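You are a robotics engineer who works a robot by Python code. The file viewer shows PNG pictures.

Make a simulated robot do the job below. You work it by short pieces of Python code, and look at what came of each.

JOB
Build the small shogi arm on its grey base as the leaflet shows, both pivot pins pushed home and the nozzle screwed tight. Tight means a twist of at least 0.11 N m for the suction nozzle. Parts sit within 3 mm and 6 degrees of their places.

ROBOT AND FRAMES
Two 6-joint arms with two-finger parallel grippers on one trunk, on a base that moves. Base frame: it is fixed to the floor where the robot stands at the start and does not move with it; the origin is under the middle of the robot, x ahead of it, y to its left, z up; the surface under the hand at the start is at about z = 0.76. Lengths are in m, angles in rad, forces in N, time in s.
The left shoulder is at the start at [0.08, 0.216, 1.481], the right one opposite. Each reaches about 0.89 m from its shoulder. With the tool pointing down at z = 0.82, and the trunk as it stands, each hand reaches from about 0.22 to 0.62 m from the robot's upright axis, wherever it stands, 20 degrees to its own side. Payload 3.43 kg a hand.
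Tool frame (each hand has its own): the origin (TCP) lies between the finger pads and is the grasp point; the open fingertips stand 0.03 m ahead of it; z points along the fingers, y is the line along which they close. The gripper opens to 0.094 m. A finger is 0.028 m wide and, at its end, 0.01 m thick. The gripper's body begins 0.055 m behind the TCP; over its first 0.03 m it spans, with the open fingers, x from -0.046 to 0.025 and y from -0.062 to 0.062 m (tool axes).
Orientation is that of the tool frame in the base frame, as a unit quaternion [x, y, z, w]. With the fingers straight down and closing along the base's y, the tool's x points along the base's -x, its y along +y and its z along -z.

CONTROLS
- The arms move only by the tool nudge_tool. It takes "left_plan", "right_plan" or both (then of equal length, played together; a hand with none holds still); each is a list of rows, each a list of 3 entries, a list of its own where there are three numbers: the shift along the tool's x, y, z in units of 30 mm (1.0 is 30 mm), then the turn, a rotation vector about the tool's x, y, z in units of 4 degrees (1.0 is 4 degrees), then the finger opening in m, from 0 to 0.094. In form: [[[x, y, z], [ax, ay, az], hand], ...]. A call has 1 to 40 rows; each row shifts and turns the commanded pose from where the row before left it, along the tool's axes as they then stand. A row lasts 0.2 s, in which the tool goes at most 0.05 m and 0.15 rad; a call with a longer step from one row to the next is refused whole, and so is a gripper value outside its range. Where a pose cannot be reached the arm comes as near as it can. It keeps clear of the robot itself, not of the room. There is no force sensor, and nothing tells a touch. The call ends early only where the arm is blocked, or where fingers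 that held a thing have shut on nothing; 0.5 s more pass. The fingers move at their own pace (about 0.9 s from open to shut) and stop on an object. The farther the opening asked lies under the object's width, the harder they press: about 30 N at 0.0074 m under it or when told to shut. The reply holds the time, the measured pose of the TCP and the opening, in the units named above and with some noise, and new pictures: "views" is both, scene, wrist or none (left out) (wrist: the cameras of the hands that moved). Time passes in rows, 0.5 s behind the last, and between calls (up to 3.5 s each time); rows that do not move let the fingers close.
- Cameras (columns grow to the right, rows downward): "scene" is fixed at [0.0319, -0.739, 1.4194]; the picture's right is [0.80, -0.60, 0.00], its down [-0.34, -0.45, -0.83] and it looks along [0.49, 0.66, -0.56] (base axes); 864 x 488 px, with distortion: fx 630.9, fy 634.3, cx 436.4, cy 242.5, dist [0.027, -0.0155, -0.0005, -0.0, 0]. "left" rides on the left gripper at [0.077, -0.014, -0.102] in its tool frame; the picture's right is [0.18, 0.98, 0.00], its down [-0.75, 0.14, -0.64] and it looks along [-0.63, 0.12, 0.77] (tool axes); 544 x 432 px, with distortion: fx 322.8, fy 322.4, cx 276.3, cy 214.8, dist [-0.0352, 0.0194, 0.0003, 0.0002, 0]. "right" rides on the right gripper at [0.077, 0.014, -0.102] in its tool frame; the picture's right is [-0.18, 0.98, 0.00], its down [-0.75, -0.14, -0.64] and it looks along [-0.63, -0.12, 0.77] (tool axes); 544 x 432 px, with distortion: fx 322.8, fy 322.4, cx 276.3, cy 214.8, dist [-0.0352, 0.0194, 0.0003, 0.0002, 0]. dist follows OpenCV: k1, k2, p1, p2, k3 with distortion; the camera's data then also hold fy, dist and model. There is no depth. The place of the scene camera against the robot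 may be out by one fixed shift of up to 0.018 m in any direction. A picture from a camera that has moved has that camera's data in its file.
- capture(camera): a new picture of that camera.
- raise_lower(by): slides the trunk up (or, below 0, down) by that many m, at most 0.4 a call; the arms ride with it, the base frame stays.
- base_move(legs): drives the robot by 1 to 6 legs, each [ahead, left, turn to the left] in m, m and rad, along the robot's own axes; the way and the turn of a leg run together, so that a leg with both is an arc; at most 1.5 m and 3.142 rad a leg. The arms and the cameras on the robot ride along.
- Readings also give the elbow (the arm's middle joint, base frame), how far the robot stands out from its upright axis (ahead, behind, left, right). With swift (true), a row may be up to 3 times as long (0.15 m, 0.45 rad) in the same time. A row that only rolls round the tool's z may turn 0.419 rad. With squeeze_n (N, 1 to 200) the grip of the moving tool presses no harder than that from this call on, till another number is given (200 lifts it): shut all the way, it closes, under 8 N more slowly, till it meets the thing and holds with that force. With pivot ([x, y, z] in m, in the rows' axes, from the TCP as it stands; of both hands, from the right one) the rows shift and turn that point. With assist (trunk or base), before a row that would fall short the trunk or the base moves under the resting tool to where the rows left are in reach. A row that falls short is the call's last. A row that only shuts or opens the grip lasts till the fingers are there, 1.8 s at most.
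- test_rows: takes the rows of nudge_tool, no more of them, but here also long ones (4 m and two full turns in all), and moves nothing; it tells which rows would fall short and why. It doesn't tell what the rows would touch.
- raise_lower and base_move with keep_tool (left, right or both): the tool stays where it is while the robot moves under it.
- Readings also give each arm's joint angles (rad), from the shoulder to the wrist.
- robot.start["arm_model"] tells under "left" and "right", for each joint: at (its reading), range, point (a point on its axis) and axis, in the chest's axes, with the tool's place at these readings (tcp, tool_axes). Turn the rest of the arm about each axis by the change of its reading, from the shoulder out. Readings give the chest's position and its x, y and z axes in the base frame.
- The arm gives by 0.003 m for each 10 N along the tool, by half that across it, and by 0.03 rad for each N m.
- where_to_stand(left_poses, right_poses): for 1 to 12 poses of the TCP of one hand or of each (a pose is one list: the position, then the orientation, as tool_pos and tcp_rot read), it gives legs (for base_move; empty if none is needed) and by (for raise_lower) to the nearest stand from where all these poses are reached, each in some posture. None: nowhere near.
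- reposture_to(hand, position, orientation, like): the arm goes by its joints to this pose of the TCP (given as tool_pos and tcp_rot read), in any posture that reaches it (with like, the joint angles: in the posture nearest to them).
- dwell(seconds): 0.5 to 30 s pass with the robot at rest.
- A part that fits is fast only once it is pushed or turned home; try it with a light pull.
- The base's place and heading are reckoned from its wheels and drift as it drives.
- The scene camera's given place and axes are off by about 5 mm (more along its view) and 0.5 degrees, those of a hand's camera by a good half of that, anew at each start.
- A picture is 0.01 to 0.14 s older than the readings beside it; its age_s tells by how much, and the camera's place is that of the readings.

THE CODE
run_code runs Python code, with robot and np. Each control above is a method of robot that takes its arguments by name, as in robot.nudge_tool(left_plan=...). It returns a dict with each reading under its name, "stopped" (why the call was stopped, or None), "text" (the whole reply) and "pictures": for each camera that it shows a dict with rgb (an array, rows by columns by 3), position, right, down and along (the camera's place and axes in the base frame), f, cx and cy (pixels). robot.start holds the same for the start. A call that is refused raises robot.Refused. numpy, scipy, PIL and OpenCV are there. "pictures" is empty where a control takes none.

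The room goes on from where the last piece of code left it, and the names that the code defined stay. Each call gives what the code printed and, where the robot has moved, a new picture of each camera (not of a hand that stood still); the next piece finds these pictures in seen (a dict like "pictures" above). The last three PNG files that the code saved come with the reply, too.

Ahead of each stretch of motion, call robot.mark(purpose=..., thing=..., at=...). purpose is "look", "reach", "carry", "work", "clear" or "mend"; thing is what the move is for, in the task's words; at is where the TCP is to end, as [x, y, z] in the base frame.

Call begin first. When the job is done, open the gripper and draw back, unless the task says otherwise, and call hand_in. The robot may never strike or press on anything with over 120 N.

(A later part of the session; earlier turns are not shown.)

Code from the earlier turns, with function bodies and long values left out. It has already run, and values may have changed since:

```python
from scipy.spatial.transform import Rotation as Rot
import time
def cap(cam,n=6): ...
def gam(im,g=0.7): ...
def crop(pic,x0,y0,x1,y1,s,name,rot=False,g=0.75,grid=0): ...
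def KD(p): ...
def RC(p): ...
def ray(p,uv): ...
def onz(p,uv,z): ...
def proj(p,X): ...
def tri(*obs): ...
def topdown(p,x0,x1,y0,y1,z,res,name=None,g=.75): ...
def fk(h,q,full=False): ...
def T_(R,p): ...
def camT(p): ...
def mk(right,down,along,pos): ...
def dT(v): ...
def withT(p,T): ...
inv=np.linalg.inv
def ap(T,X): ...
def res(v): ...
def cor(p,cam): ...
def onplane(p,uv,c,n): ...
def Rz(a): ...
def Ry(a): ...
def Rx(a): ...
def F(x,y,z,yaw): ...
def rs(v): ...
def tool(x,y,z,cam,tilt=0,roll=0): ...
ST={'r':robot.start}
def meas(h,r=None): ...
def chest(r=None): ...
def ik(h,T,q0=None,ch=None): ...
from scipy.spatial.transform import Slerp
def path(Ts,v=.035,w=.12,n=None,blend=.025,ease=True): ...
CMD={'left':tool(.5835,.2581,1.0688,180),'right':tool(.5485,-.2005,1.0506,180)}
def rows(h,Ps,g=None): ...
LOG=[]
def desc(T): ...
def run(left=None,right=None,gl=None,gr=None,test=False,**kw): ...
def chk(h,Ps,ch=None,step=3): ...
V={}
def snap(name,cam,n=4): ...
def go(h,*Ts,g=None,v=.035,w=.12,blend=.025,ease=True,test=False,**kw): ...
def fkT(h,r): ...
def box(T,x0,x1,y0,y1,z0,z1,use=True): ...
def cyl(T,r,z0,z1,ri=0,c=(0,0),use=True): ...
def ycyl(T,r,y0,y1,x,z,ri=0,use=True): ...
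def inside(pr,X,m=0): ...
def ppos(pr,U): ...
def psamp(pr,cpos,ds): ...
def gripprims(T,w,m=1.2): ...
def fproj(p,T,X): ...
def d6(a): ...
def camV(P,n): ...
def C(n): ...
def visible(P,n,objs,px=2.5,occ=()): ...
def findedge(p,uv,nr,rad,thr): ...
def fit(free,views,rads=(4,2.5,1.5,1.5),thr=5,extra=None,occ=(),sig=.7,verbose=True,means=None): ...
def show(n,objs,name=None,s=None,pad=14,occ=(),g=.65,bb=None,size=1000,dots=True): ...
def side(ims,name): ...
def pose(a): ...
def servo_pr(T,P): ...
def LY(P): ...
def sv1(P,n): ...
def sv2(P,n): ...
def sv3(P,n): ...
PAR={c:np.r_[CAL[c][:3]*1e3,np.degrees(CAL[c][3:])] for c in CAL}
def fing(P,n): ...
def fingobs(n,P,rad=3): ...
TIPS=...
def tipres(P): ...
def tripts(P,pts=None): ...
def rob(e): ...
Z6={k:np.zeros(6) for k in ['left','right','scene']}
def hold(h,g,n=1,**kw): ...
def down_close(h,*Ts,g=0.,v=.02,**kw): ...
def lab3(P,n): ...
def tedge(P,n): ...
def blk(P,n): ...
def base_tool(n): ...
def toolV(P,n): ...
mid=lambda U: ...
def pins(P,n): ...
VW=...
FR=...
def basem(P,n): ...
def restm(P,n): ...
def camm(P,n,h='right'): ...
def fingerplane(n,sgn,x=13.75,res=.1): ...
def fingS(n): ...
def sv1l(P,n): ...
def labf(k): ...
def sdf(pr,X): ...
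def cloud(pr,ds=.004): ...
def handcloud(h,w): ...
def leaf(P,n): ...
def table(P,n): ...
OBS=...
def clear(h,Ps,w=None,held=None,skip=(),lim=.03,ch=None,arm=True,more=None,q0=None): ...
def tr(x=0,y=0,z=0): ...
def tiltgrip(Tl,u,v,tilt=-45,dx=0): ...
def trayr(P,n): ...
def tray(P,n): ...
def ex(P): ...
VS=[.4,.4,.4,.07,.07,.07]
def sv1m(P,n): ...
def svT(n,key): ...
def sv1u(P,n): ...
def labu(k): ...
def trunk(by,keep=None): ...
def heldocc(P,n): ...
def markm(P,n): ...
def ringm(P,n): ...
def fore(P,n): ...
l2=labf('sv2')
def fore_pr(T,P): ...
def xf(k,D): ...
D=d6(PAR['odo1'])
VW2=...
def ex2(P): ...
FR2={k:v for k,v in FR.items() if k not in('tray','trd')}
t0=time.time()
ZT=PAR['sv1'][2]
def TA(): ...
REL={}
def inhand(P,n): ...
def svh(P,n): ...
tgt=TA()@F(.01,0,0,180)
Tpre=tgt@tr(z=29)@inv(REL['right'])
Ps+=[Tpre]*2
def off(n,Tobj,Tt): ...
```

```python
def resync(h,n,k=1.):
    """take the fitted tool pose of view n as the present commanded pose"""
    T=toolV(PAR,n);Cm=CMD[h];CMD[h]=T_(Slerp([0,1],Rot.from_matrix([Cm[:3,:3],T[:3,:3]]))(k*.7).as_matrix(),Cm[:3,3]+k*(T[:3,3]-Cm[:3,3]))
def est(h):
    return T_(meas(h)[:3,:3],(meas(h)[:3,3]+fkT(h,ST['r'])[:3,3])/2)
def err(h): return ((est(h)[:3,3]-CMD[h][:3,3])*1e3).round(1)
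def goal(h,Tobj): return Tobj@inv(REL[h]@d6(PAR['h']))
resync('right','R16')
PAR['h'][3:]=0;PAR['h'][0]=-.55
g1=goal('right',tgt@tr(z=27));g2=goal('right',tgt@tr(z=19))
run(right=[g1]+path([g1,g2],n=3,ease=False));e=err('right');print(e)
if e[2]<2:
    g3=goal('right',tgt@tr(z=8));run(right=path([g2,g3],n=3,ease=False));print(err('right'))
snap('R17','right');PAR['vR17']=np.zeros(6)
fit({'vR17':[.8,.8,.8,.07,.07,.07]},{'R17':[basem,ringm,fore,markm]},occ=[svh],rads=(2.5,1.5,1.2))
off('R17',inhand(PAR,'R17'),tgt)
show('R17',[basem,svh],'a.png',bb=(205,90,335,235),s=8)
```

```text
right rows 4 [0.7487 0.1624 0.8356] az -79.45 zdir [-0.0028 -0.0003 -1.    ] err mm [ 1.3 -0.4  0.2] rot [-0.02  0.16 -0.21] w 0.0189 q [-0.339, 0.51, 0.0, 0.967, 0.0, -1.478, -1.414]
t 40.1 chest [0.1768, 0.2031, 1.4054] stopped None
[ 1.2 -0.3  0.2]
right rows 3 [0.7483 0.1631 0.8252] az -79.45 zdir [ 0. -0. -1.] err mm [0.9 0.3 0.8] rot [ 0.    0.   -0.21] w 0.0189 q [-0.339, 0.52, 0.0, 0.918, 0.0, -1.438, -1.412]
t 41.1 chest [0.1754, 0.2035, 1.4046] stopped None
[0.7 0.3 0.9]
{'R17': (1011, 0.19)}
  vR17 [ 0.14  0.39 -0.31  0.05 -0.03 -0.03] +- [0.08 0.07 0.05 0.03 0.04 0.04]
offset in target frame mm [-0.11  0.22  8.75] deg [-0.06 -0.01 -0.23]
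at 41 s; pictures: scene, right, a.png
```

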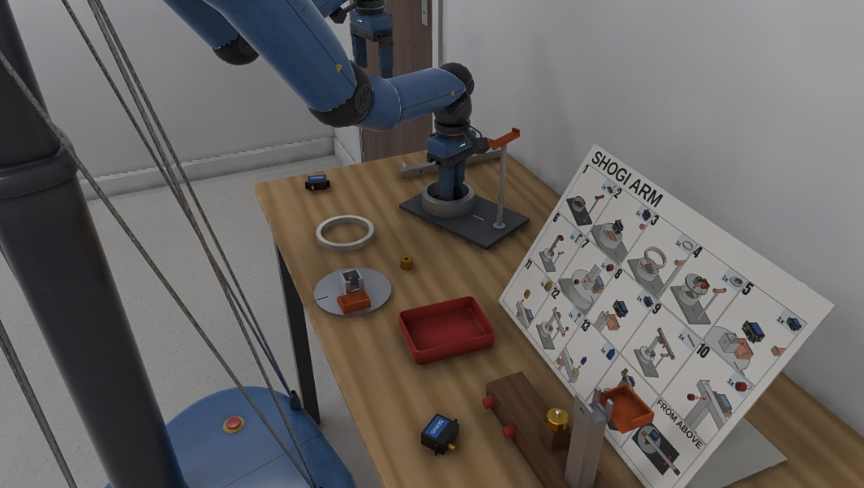

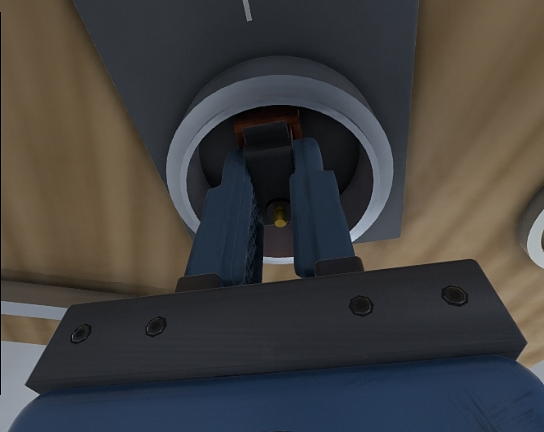

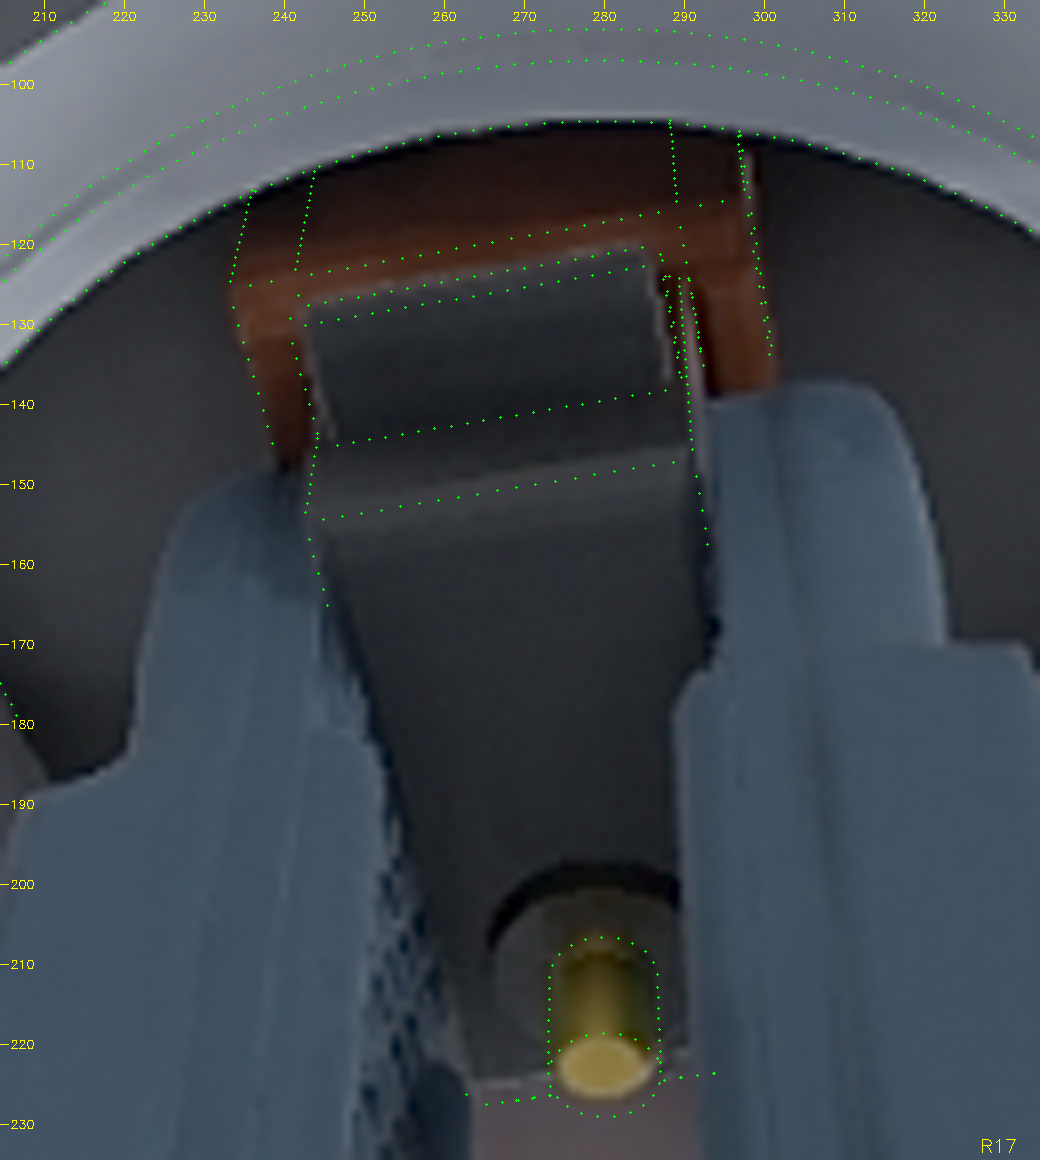

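```python
print(ST['r']['chest axes'],ST['r']['trunk travel left (down, up)'],LOG[-2][0]['chest axes'],LOG[-2][0]['trunk travel left (down, up)'])
robot.mark(purpose='work',thing='upright servo in the base pocket',at=(tr(z=1)@CMD['right'])[:3,3].tolist())
T0=CMD['right'];T1=tr(z=10)@T0
run(right=[T0]+path([T0,T1],n=2,ease=False)+[T1],gr=.028)
snap('R18','right');PAR['vR18']=np.zeros(6)
PAR['s1p']=np.array([0,0,4,0,0,0.])
def s1p(P,n): return servo_pr(pose(P['A'])@F(.01,0,0,180)@d6(P['s1p']),P)
fit({'vR18':[.8,.8,.8,.07,.07,.07]},{'R18':[basem,ringm,fore,markm]},occ=[s1p],rads=(2.5,1.5,1.2))
ims=[]
for z in (0,8.7):
    PAR['s1p'][2]=z;ims.append(show('R18',[basem,s1p],bb=(215,85,335,235),s=6,g=.5))
side(ims,'a.png');print(ST['r']['chest axes'])
```

```text
[[1.0, 0.0027, 0.0005], [-0.0027, 1.0, 0.0], [-0.0005, 0.0, 1.0]] [-0.737, 0.103] [[1.0, 0.0028, -0.0003], [-0.0028, 1.0, 0.0], [0.0003, 0.0, 1.0]] [-0.737, 0.103]
right rows 4 [0.7475 0.1623 0.8347] az -79.13 zdir [-0.0013 -0.0015 -1.    ] err mm [ 0.1 -0.5  0.3] rot [-0.09  0.07  0.12] w 0.028 q [-0.34, 0.506, 0.0, 0.97, 0.0, -1.477, -1.417]
t 42.6 chest [0.1763, 0.2037, 1.407] stopped None
{'R18': (1103, 0.19)}
  vR18 [-0.23 -0.16  0.71 -0.   -0.11 -0.14] +- [0.08 0.06 0.05 0.02 0.03 0.03]
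[[1.0, 0.0028, -0.0003], [-0.0028, 1.0, 0.0], [0.0003, 0.0, 1.0]]
at 43 s; pictures: scene, right, a.png
```

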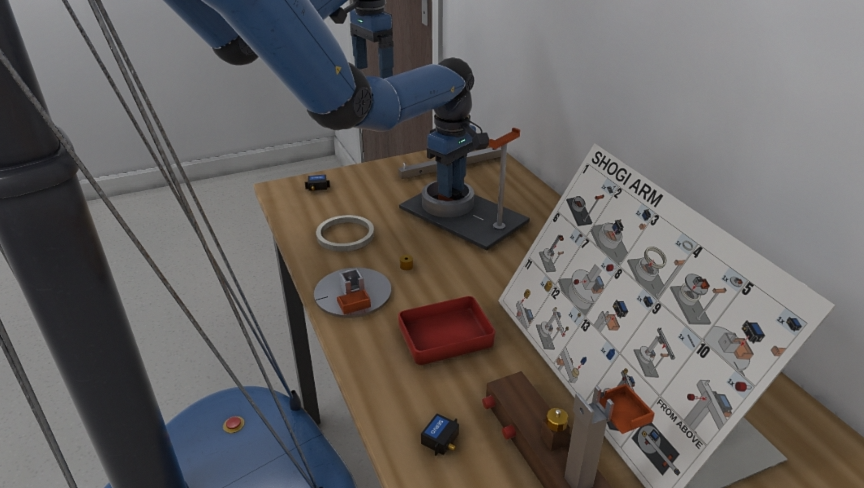

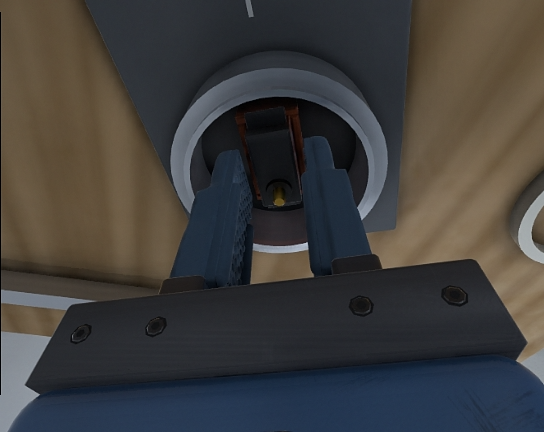

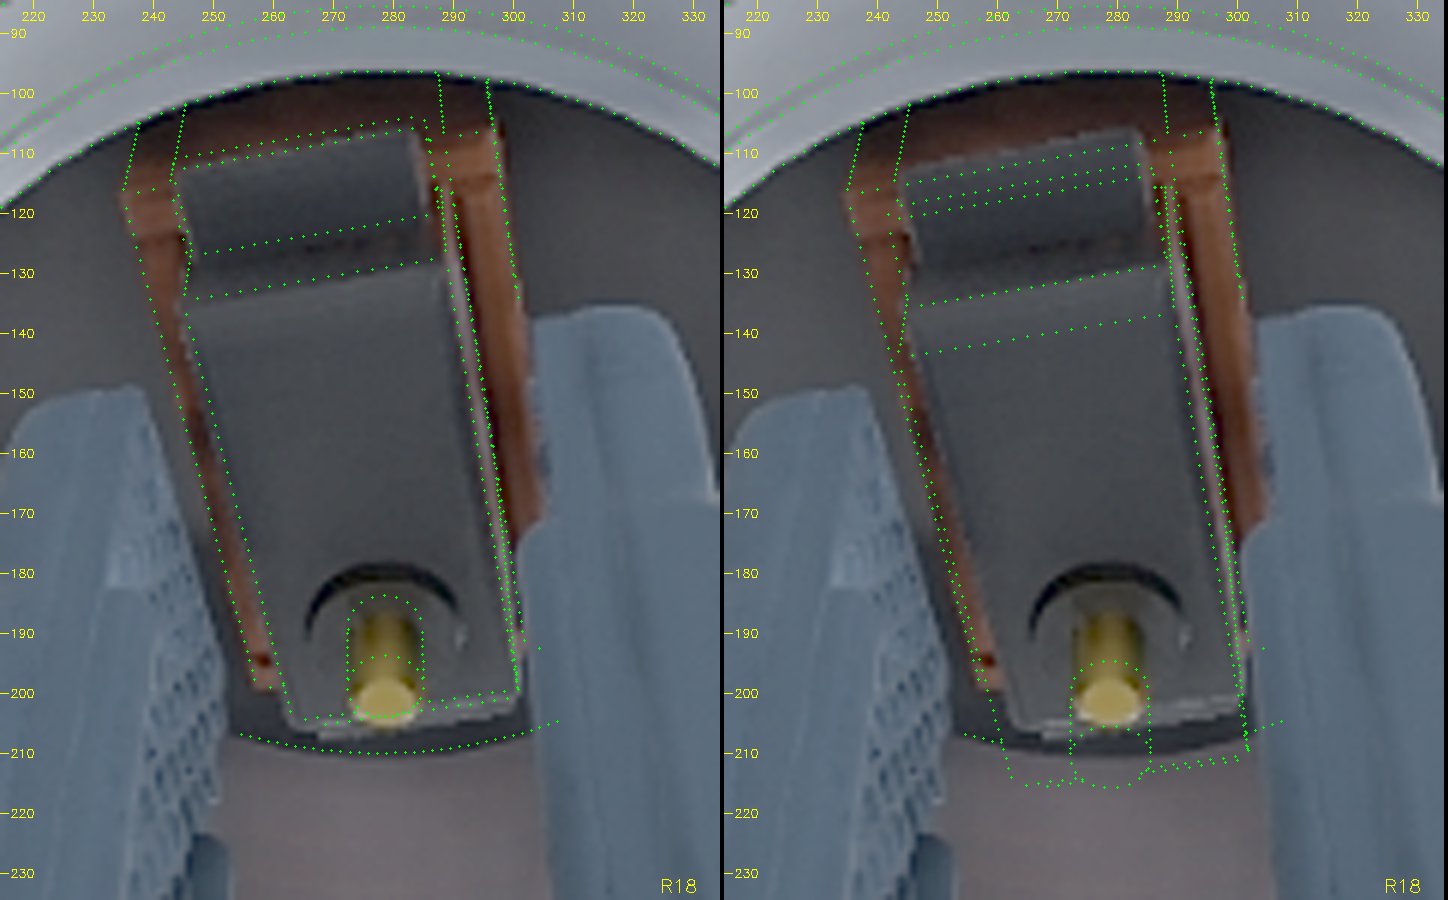

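```python
PAR['s1p'][:]=[0,0,2,0,0,0]
fit({'s1p':[.3,.3,3,0,.3,.5]},{'R18':[s1p]},occ=[basem],rads=(2,1.5,1.2))
def tiltc(r=None):
    a=np.array((r or ST['r'])['chest axes']);return a[2,:2]*1e4
T0=CMD['right'];T1=tr(z=-3.7)@T0;T2=tr(z=-8)@T1
run(right=[T1,T1,T1]+path([T1,T2],n=3,ease=False)+[T2],gr=[.028,.028,0,0,0,0,0]);print(err('right'),tiltc())
def locate(n,cam,objs,occ=(),s=[.8,.8,.8,.07,.07,.07],rads=(2.5,1.5,1.2)):
    snap(n,cam);PAR['v'+n]=np.zeros(6);fit({'v'+n:s},{n:objs},occ=occ,rads=rads);print(n,desc(toolV(PAR,n)),'vs cmd',((toolV(PAR,n)[:3,3]-CMD[cam][:3,3])*1e3).round(2))
locate('R19','right',[basem,ringm,fore,markm],[s1p])
PAR['s1p'][2]=1;fit({'s1p':[.3,.3,3,0,.3,.5]},{'R19':[s1p]},occ=[basem],rads=(2.5,1.5,1.2))
show('R19',[basem,s1p],'a.png',bb=(215,85,335,235),s=6,g=.5)
```

```text
{'R18': (217, 0.26)}
  s1p [-0.07  0.02  2.04  0.   -0.38  0.33] +- [0.2  0.04 0.28 0.2  0.13]
right rows 7 [0.7482 0.1626 0.8307] az -79.13 zdir [ 0.0013  0.0015 -1.    ] err mm [ 0.8 -0.2  8. ] rot [ 0.09 -0.07  0.12] w 0.0191 q [-0.339, 0.52, 0.0, 0.929, 0.0, -1.45, -1.419]
t 44.7 chest [0.1739, 0.2017, 1.4054] stopped None
[ 0.5 -0.8  7.7] [-16.   1.]
{'R19': (1042, 0.18)}
  vR19 [-0.24 -0.26  0.81 -0.07 -0.07 -0.1 ] +- [0.08 0.06 0.05 0.02 0.04 0.03]
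R19 [0.7473 0.1624 0.8295] az -79.04 zdir [-0.0007  0.0012 -1.    ] vs cmd [-0.13 -0.38  6.72]
{'R19': (121, 0.36)}
  s1p [ 0.18  0.06  1.56  0.   -0.52  0.2 ] +- [0.21 0.07 0.31 0.21 0.22]
at 45 s; pictures: scene, right, a.png
```

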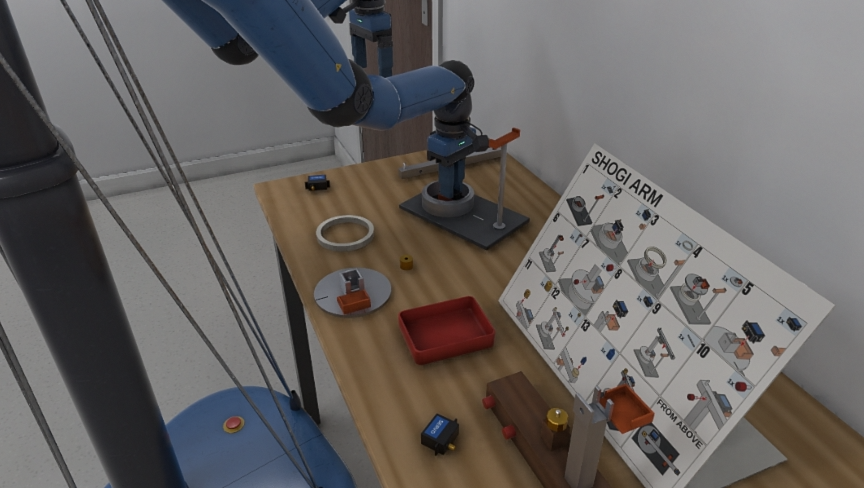

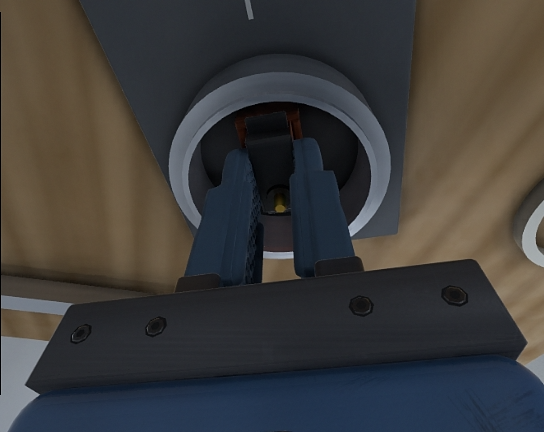

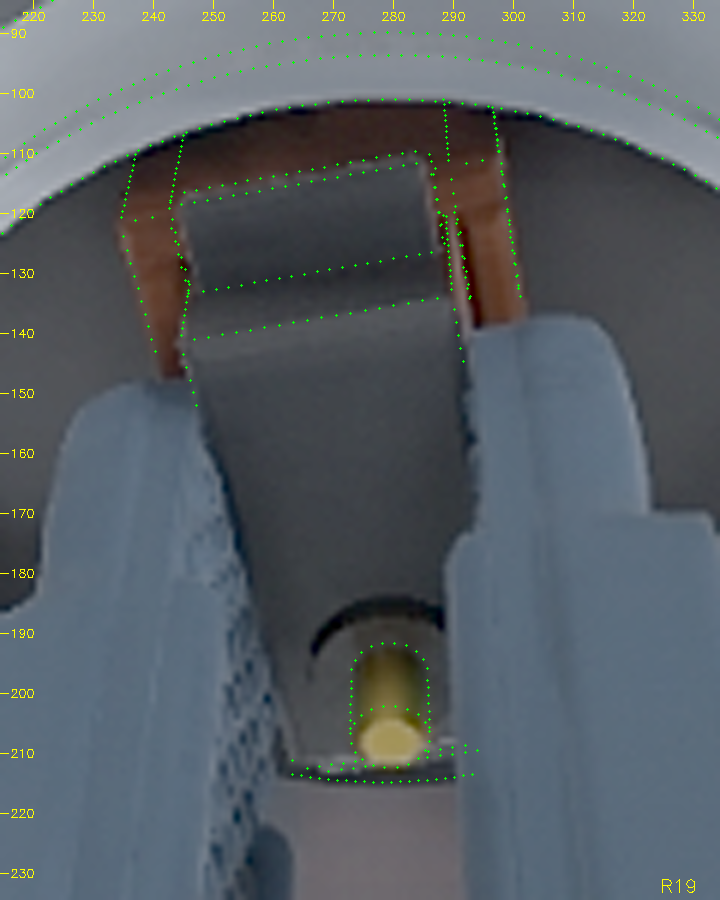

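```python
T3=tr(z=1.5)@T1
run(right=path([T2,T3],n=3,ease=False)+[T3]);print(err('right'),tiltc())
locate('R20','right',[basem,ringm,fore,markm],[s1p])
PAR['s1p'][2]=2.5;fit({'s1p':[.3,.3,3,0,.3,.5]},{'R20':[s1p]},occ=[basem],rads=(2.5,1.5,1.2))
side([show(n,[basem,s1p],bb=(215,85,335,235),s=6,g=.5,dots=False) for n in ['R19','R20']],'a.png')
```

```text
right rows 4 [0.7478 0.1624 0.8312] az -79.13 zdir [ 0.0013  0.0015 -1.    ] err mm [ 0.4 -0.4 -1. ] rot [ 0.09 -0.07  0.12] w 0.0191 q [-0.339, 0.511, 0.0, 0.951, 0.0, -1.464, -1.419]
t 45.8 chest [0.1753, 0.2031, 1.4065] stopped None
[-0.4 -0.5 -0.4] [2. 0.]
{'R20': (1072, 0.19)}
  vR20 [ 0.26 -0.52  0.5  -0.04 -0.13 -0.11] +- [0.08 0.06 0.05 0.02 0.03 0.03]
R20 [0.7477 0.1623 0.8313] az -79.03 zdir [-0.0013  0.0016 -1.    ] vs cmd [ 0.24 -0.44 -0.98]
{'R20': (126, 0.26)}
  s1p [ 0.1  -0.17  3.31  0.   -0.64  0.11] +- [0.21 0.07 0.31 0.21 0.2 ]
at 46 s; pictures: scene, a.png
```

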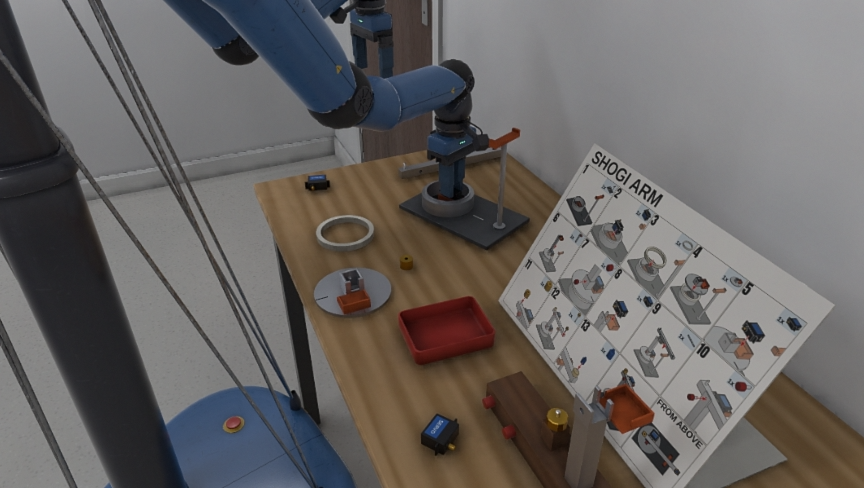

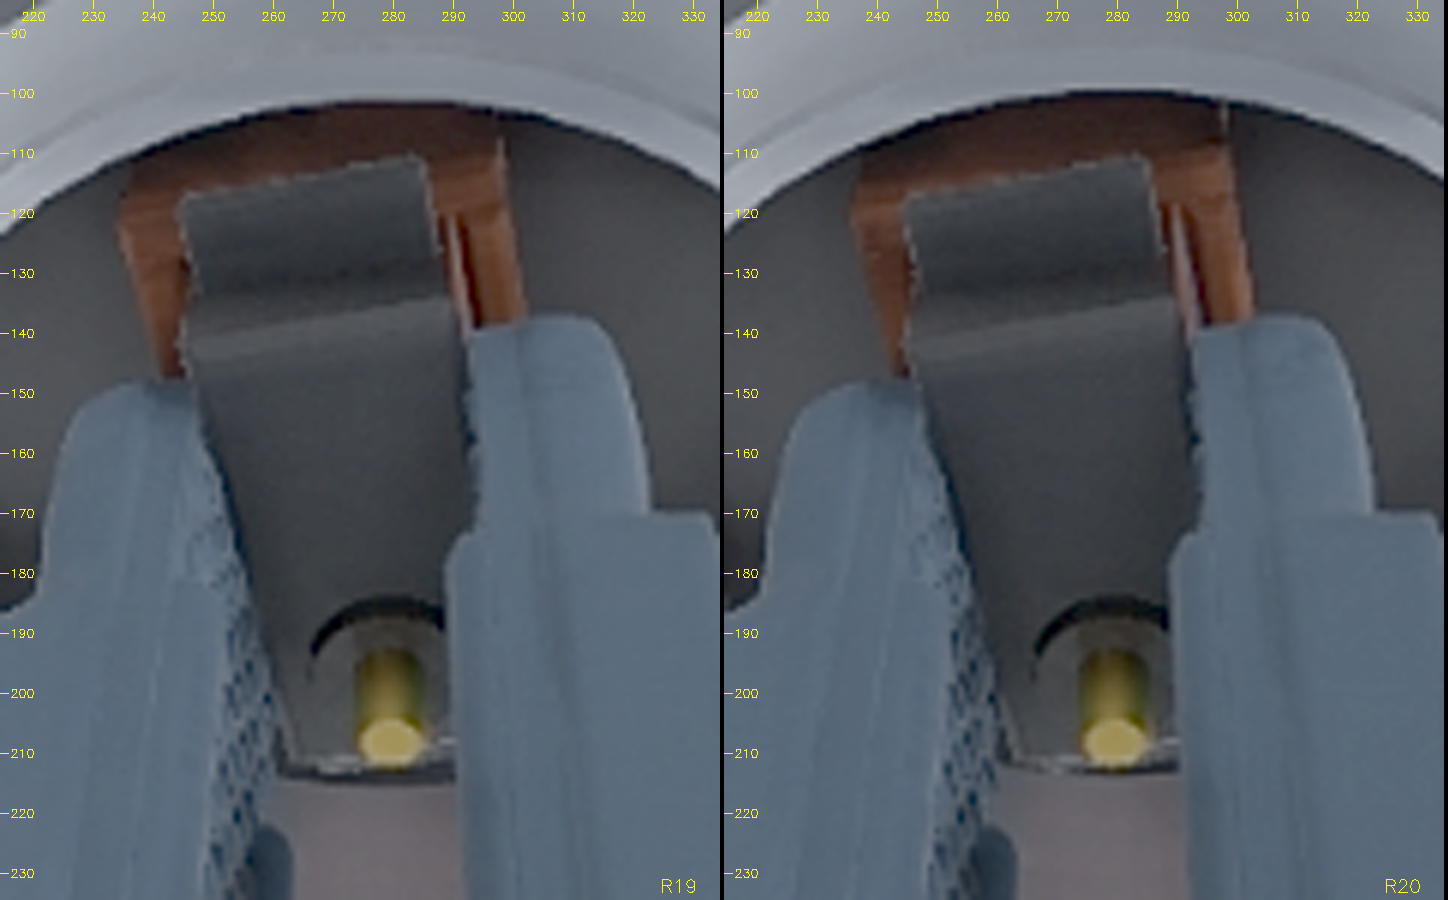

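```python
T4=tr(z=-13)@T1
run(right=path([T3,T4],n=4,ease=False));print(err('right'),tiltc())
locate('R21','right',[basem,ringm,fore,markm],[s1p])
PAR['s1p'][2]=1;fit({'s1p':[.3,.3,3,0,.3,.5]},{'R21':[s1p]},occ=[basem],rads=(2.5,1.5,1.2))
side([show(n,[basem,s1p],bb=(215,85,335,235),s=6,g=.5,dots=False) for n in ['R19','R21']],'a.png')
```

```text
right rows 4 [0.7474 0.1624 0.8302] az -79.13 zdir [ 0.0028  0.0003 -1.    ] err mm [-0.  -0.4 12.5] rot [ 0.02 -0.16  0.12] w 0.0191 q [-0.339, 0.524, 0.0, 0.92, 0.0, -1.443, -1.419]
t 46.8 chest [0.173, 0.2035, 1.4055] stopped None
[ 0.5  0.2 12.5] [-27.  -1.]
{'R21': (1037, 0.19)}
  vR21 [ 0.56 -0.14  0.52 -0.09 -0.02 -0.1 ] +- [0.08 0.06 0.05 0.02 0.04 0.03]
R21 [0.7476 0.1624 0.8294] az -79.02 zdir [ 0.0023  0.0004 -1.    ] vs cmd [ 0.14 -0.34 11.67]
{'R21': (121, 0.23)}
  s1p [ 0.24 -0.22  1.65  0.   -0.75  0.07] +- [0.21 0.07 0.3  0.2  0.19]
at 47 s; pictures: scene, a.png
```

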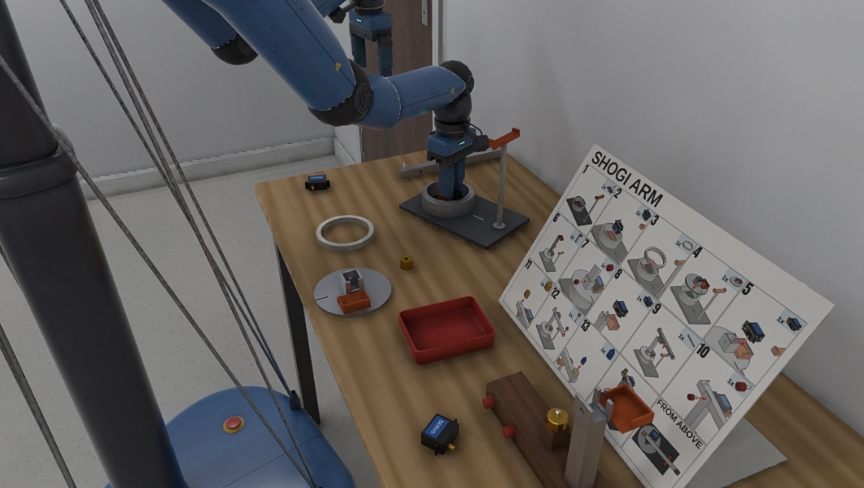

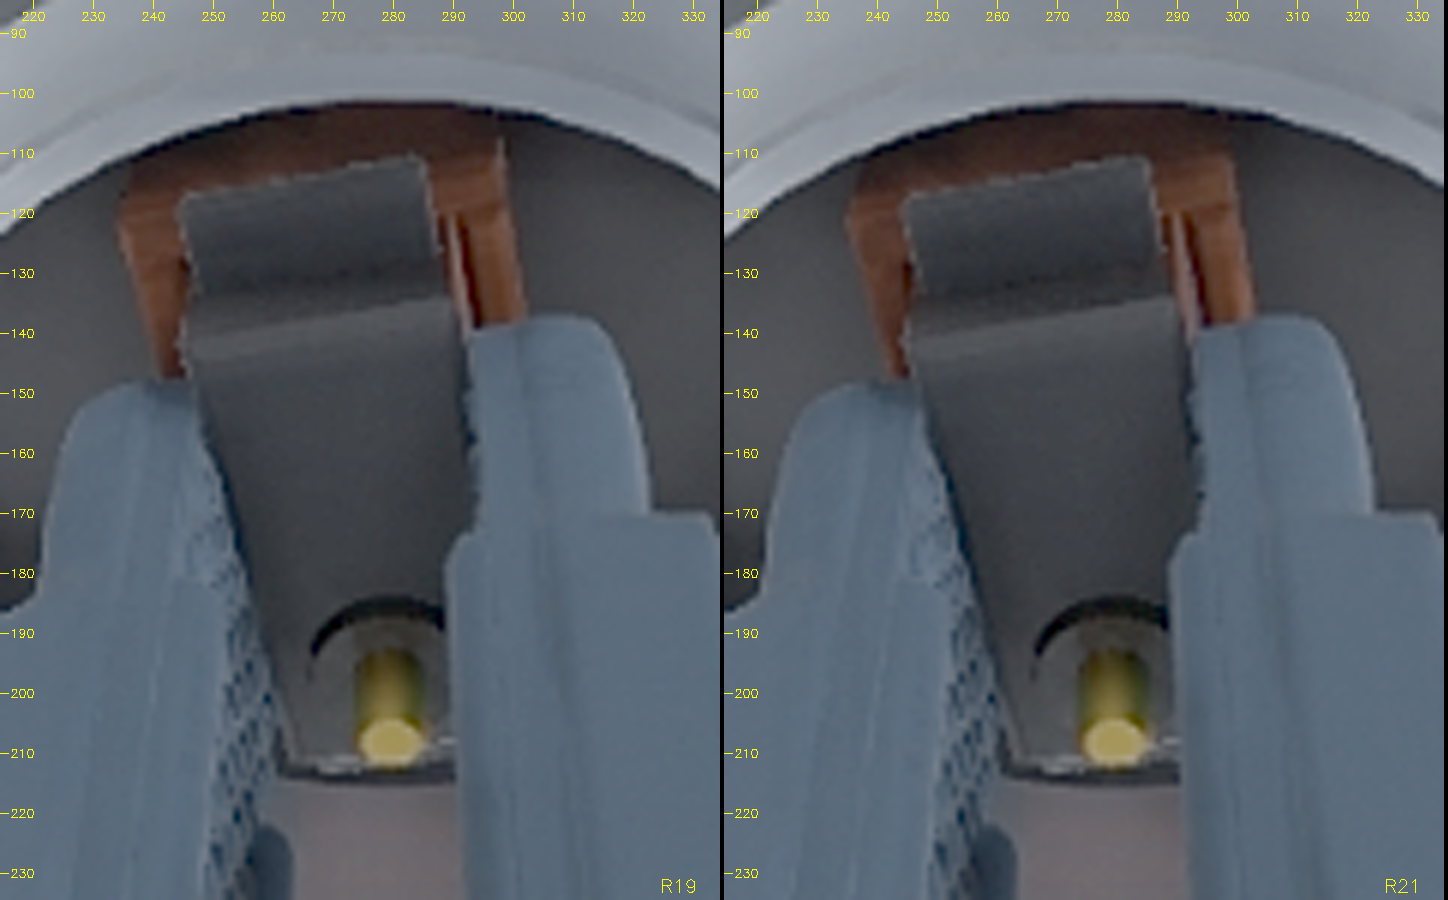

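```python
print(tripts(PAR)[0]['tube'], tri((C('S1'),np.array((654,412.7))),(C('R1'),np.array((33,346.)))))
Tb=pose(PAR['blk'])
print('col foot',ap(inv(Tb),onz(C('R1'),[(40,201),(63,200),(72.5,218)],.796))*1e3)
print('col top',ap(inv(Tb),onplane(C('S1'),[(575,394),(591.5,412),(581.3,410.5),(564.3,478)],ap(Tb,[.0145,0,0]),Tb[:3,0]))*1e3)
W=tool(.375,-.425,.945,167.3)
T0=CMD['right'];Tn=tr(z=-.5)@T1
P2=path([Tn,tr(z=45)@Tn,tool(.64,.12,.92,262),W],v=.04,blend=.04)
clear('right',P2,w=.034,more={'s1':s1p})
Ps=path([T0,Tn],n=2,ease=False)+[Tn]+P2;gs=[0,0,.032]+[.032]*3+[.05]*(len(P2)-3)
run(right=Ps,gr=gs,test=True)
```

```text
[ 0.4658 -0.4003  0.8489] (array([ 0.5243, -0.4882,  0.8961]), [array([ 2.9, -6. ]), array([-1.9, -7.3])])
col foot [[  12.9952 -190.2955   35.4353]
 [  13.1905 -165.8271   35.4353]
 [  37.474  -167.2732   35.4353]]
col top [[  14.5    -162.058   165.8865]
 [  14.5    -190.8812  167.8809]
 [  14.5    -175.8302  154.5935]
 [  14.5    -167.6231   31.1632]]
clear: {'fing-s1': (np.float64(9.1), 0), 'fing-base': (np.float64(12.4), 0), 'cam-rest': (np.float64(12.7), 0)}
  ik err 0.0001 qmin [-0.34 -0.15  0.98 -0.   -2.01 -1.42] qmax [ 1.29  0.51  2.13  0.   -1.5  -1.03] last [ 1.29  0.24  1.72 -0.   -1.96 -1.07]
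every row is in reach
at 47 s; pictures: scene
```

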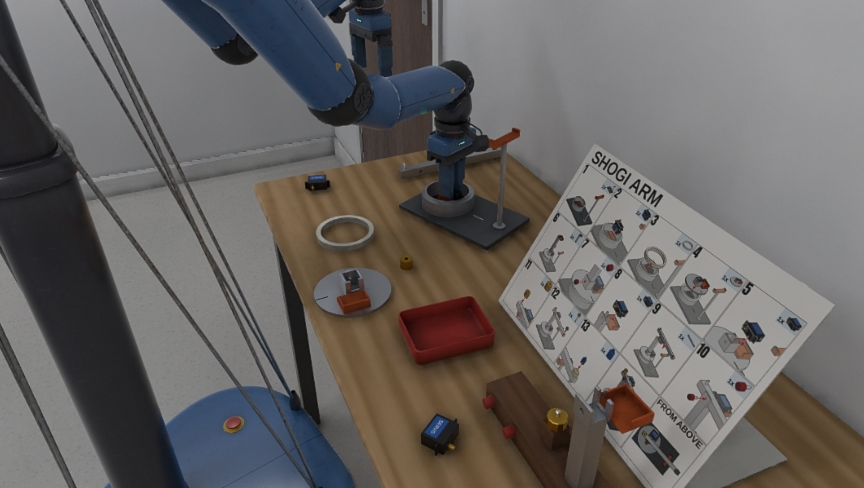

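```python
OBS['col']=lambda P,n:[box(pose(P['blk']),11,43,-193,-163,30,170),box(pose(P['blk']),40,90,-216,-160,140,170)]
W=tool(.385,-.437,.925,167.3)
P2=path([Tn,tr(z=45)@Tn,tool(.64,.12,.905,262),W],v=.04,blend=.04)
clear('right',P2,w=.05,more={'s1':s1p})
Ps=path([T0,Tn],n=2,ease=False)+[Tn]+P2;gs=[0,0,.032]+[.032]*4+[.05]*(len(P2)-4)
robot.mark(purpose='clear',thing='upright servo',at=W[:3,3].tolist())
r=run(right=Ps,gr=gs)
OBS['s1']=s1p
def ringgrip(Tc,az,z): 
    T=tool(Tc[0,3],Tc[1,3],Tc[2,3]+z*1e-3,az);return T@tr(y=50.6)
Gr=ringgrip(pose(np.r_[PAR['ring'][:2],ZT,0]),150,35.4);pre=tr(z=28)@Gr
Ps=path([CMD['left'],tr(z=50)@pre,pre],v=.04,blend=.04)+[pre]
clear('left',Ps)
if not r['stopped']:
    robot.mark(purpose='reach',thing='bearing ring',at=Gr[:3,3].tolist())
    run(left=Ps,gl=.03)
    snap('R22','right');snap('L22','left');snap('S22','scene');PAR['vL22']=np.zeros(6);print(desc(base_tool('L22')),desc(pre),tiltc())
    show('L22',[ringm,basem],'a.png',size=1500)
```

```text
clear: {'fing-base': (np.float64(10.0), 0), 'cam-rest': (np.float64(12.7), 0), 'fing-s1': (np.float64(16.0), 0), 'fing-col': (np.float64(25.4), 19)}
  ik err 0.0000 qmin [-0.34 -0.14  0.98 -0.   -1.95 -1.42] qmax [ 1.27  0.51  2.07  0.   -1.5  -1.04] last [ 1.27  0.27  1.62 -0.   -1.89 -1.05]
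right rows 25 [ 0.3848 -0.4366  0.9252] az 167.14 zdir [-0.0018  0.0022 -1.    ] err mm [-0.2  0.4  0.2] rot [ 0.13  0.1  -0.16] w 0.0501 q [1.281, 0.264, 0.0, 1.628, -0.002, -1.894, -1.054]
t 52.6 chest [0.1761, 0.2034, 1.4053] stopped None
clear: {}
  ik err 0.0000 qmin [-0.51 -0.06  1.54  0.   -2.   -0.11] qmax [ 0.07  0.46  1.86  0.   -1.65 -0.02] last [-0.51 -0.06  1.71  0.   -1.65 -0.02]
left rows 13 [0.5484 0.2569 0.8234] az 150.09 zdir [-0.0058  0.0015 -1.    ] err mm [ 0.3  0.5 -0.6] rot [0.09 0.33 0.09] w 0.0297 q [-0.508, -0.058, 0.0, 1.705, 0.002, -1.651, -0.017]
t 55.4 chest [0.1759, 0.2034, 1.4053] stopped None
[0.5478 0.2569 0.8238] az 150.07 zdir [-0.0051  0.0017 -1.    ] [0.5481 0.2564 0.824 ] az 150.00 zdir [ 0.  0. -1.] [ 0. -1.]
at 55 s; pictures: scene, right, left, a.png
```

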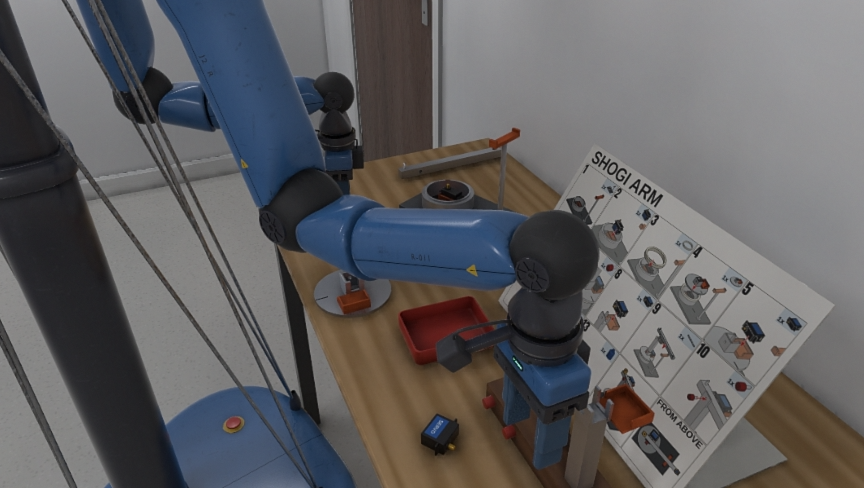

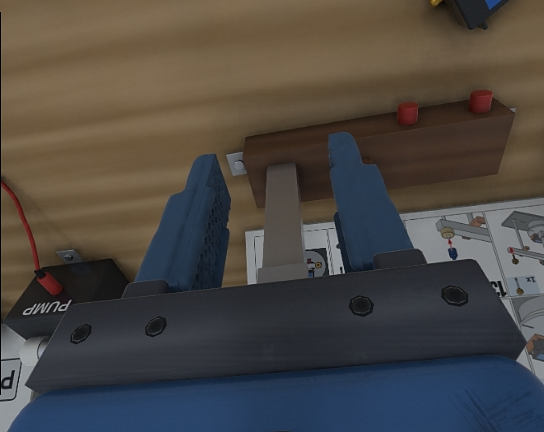

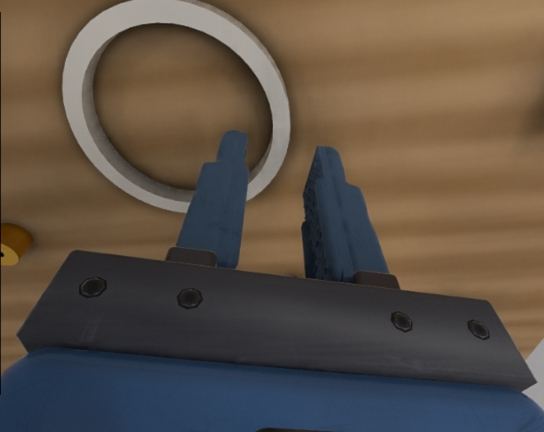

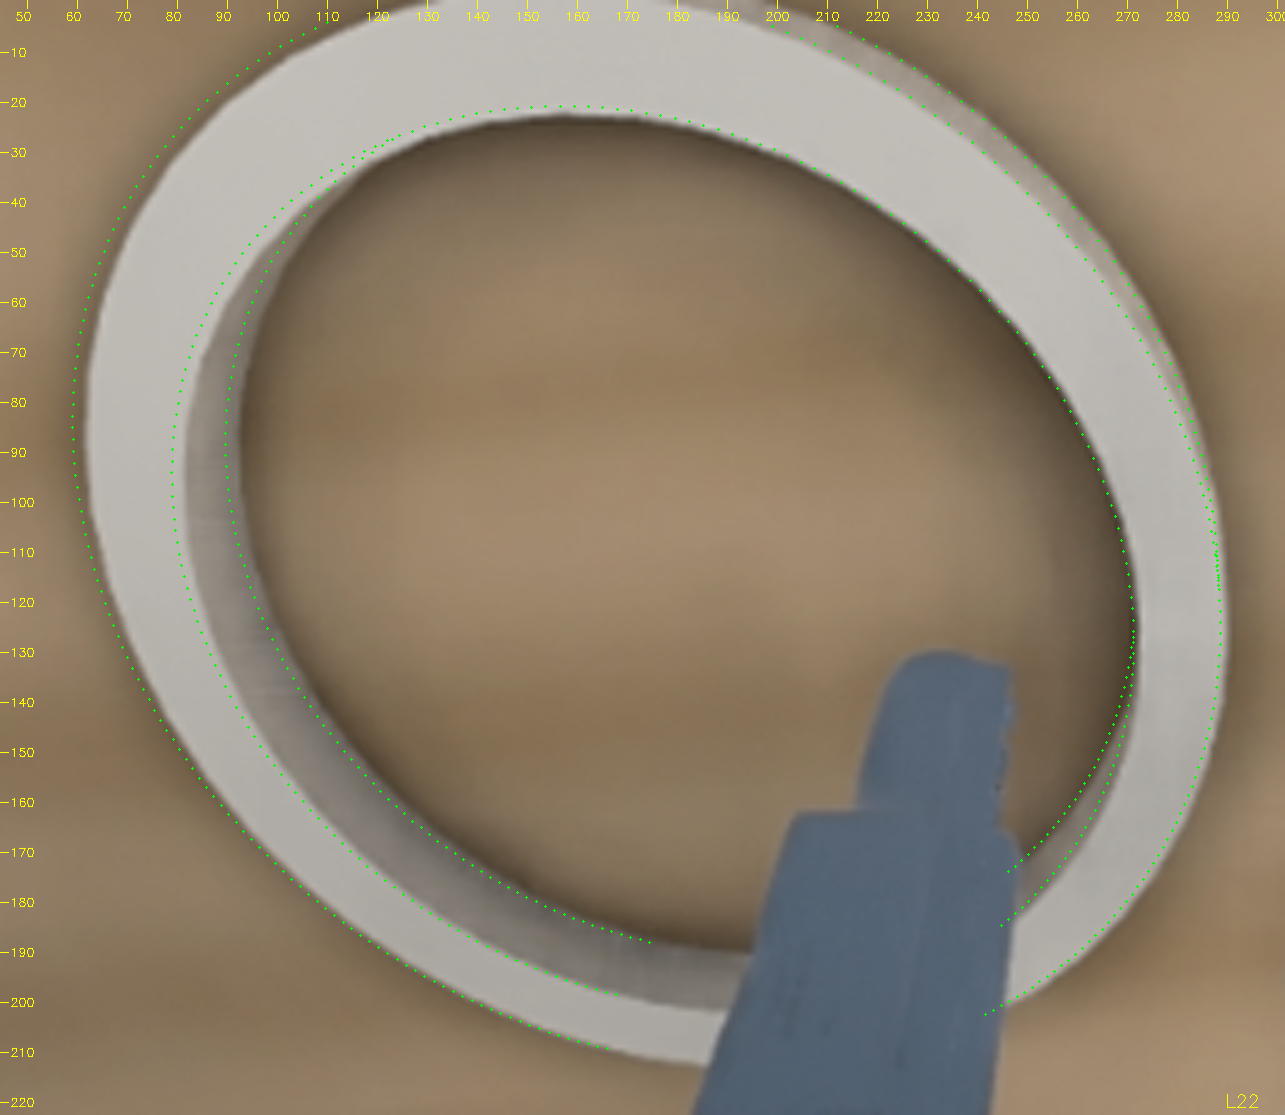

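```python
crop(V['L22'],215,120,345,215,10,'a.png',grid=5);crop(V['R22'],0,170,150,432,5,'b.png',rot=True,g=.55)
fit({'left':[1,1,1,.2,.2,.2],'vL22':VS,'vL0':VS,'vL14':VS,'vL15':VS,'ring':[1,1,.5,0],'rgd':.5,'vR13':VS,'vR14':VS,'vR15':VS},{k:v for k,v in dict(VW2,L22=[ringm]).items()},extra=tipres,occ=[heldocc,restm],rads=(3.5,2,1.2))
```

```text
{'R13': (394, 0.12), 'R14': (1153, 0.12), 'R15': (989, 0.14), 'S14': (979, 0.14), 'L0': (962, 0.15), 'L14': (227, 0.11), 'L15': (164, 0.09), 'L22': (492, 0.09)}
  left [-0.26 -1.69  0.32 -0.05  0.02 -0.09] +- [0.17 0.17 0.17 0.06 0.05 0.04]
  vL22 [ 0.46 -0.56 -0.3   0.03  0.02  0.01] +- [0.21 0.18 0.24 0.06 0.06 0.07]
  vL0 [ 0.05  0.07  0.08 -0.03  0.02  0.03] +- [0.27 0.28 0.22 0.05 0.05 0.04]
  vL14 [ 0.12 -0.08 -0.04  0.    0.02  0.02] +- [0.33 0.31 0.33 0.05 0.05 0.05]
  vL15 [-0.01  0.01  0.03 -0.01 -0.01  0.01] +- [0.31 0.29 0.36 0.05 0.05 0.06]
  ring [522.83 212.72 759.86   0.  ] +- [0.08 0.11 0.16]
  rgd [56.   47.28 11.75] +- [0.06 0.05 0.09]
  vR13 [ 0.08  0.06 -0.14  0.01 -0.02  0.05] +- [0.26 0.31 0.25 0.03 0.04 0.04]
  vR14 [ 0.15 -0.18  0.26 -0.03 -0.05  0.02] +- [0.12 0.17 0.11 0.03 0.03 0.02]
  vR15 [-0.19 -0.    0.41 -0.07 -0.04 -0.05] +- [0.13 0.15 0.08 0.03 0.03 0.02]
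at 55 s; pictures: a.png, b.png
```

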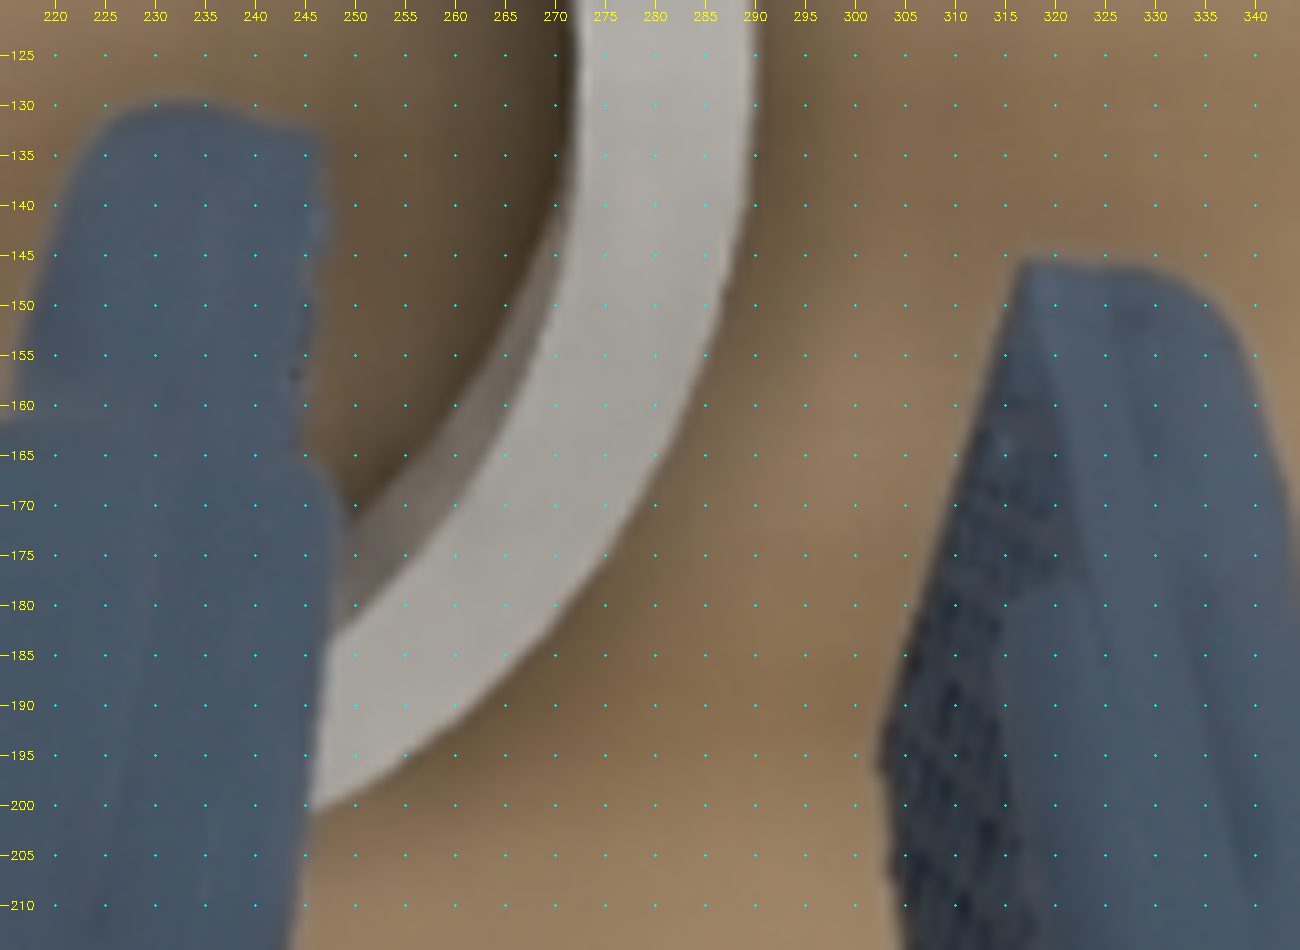

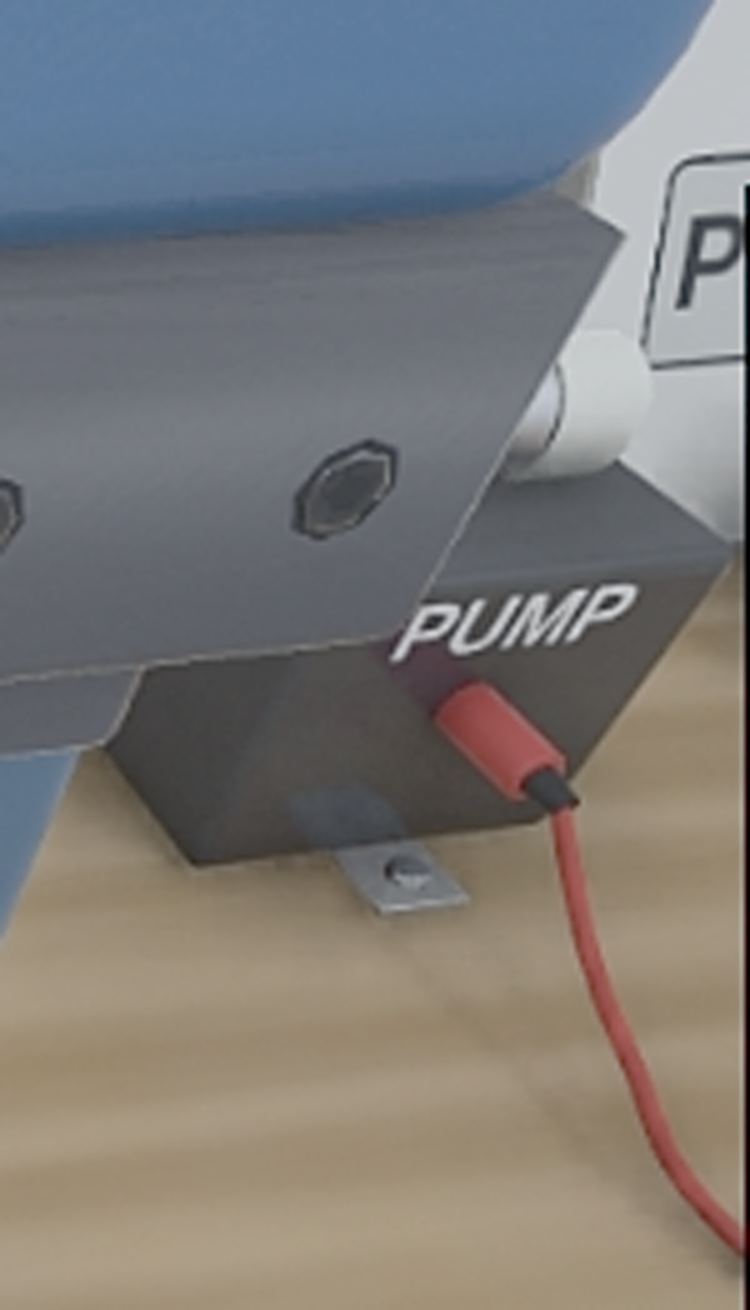

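```python
TIPS['L22']=[((1,-1),(246.7,132.2)),((1,1),(316.6,145.2)),((-1,1),(302,195))]
print(tipres(PAR)[-14:].round(1))
def resync(h,n,k=1.,kr=.8):
    T=toolV(PAR,n);Cm=CMD[h];CMD[h]=T_(Slerp([0,1],Rot.from_matrix([Cm[:3,:3],T[:3,:3]]))(kr).as_matrix(),Cm[:3,3]+k*(T[:3,3]-Cm[:3,3]))
resync('left','L22',.8)
Gr=ringgrip(pose(np.r_[PAR['ring'][:2],760,0]),150,35.5)
down_close('left',Gr,v=.015);print(err('left'),tiltc())
snap('L23','left');PAR['vL23']=np.zeros(6)
REL['left']=inv(Gr)@pose(np.r_[PAR['ring'][:2],760,0]);PAR['h']=np.zeros(6)
def ringh(P,n):
    a=P['rgd'];return [cyl(inhand(P,n),a[0],0,a[2],a[1])]
fit({'h':[2,2,1,.3,.3,0]},{'L23':[ringh]})
show('L23',[ringh],'a.png',size=1200)
```

```text
[-0.4 -1.  -0.3 -0.2  0.6  0.3  0.3  2.7  2.7  2.3  0.8 -1.5  0.5 -2.6]
left rows 6 [0.5498 0.2567 0.7948] az 150.09 zdir [-0.0005 -0.0019 -1.    ] err mm [ 1.7  0.2 -0.7] rot [-0.11  0.03  0.09] w 0.0093 q [-0.504, -0.052, 0.0, 1.607, 0.002, -1.553, -0.019]
t 57.2 chest [0.1761, 0.2034, 1.4053] stopped None
[ 1.4  0.7 -0.8] [ 1. -1.]
{'L23': (539, 0.11)}
  h [ 0.57 -0.4   0.26  0.14  0.07  0.  ] +- [0.02 0.05 0.09 0.08 0.06]
at 57 s; pictures: scene, left, a.png
```

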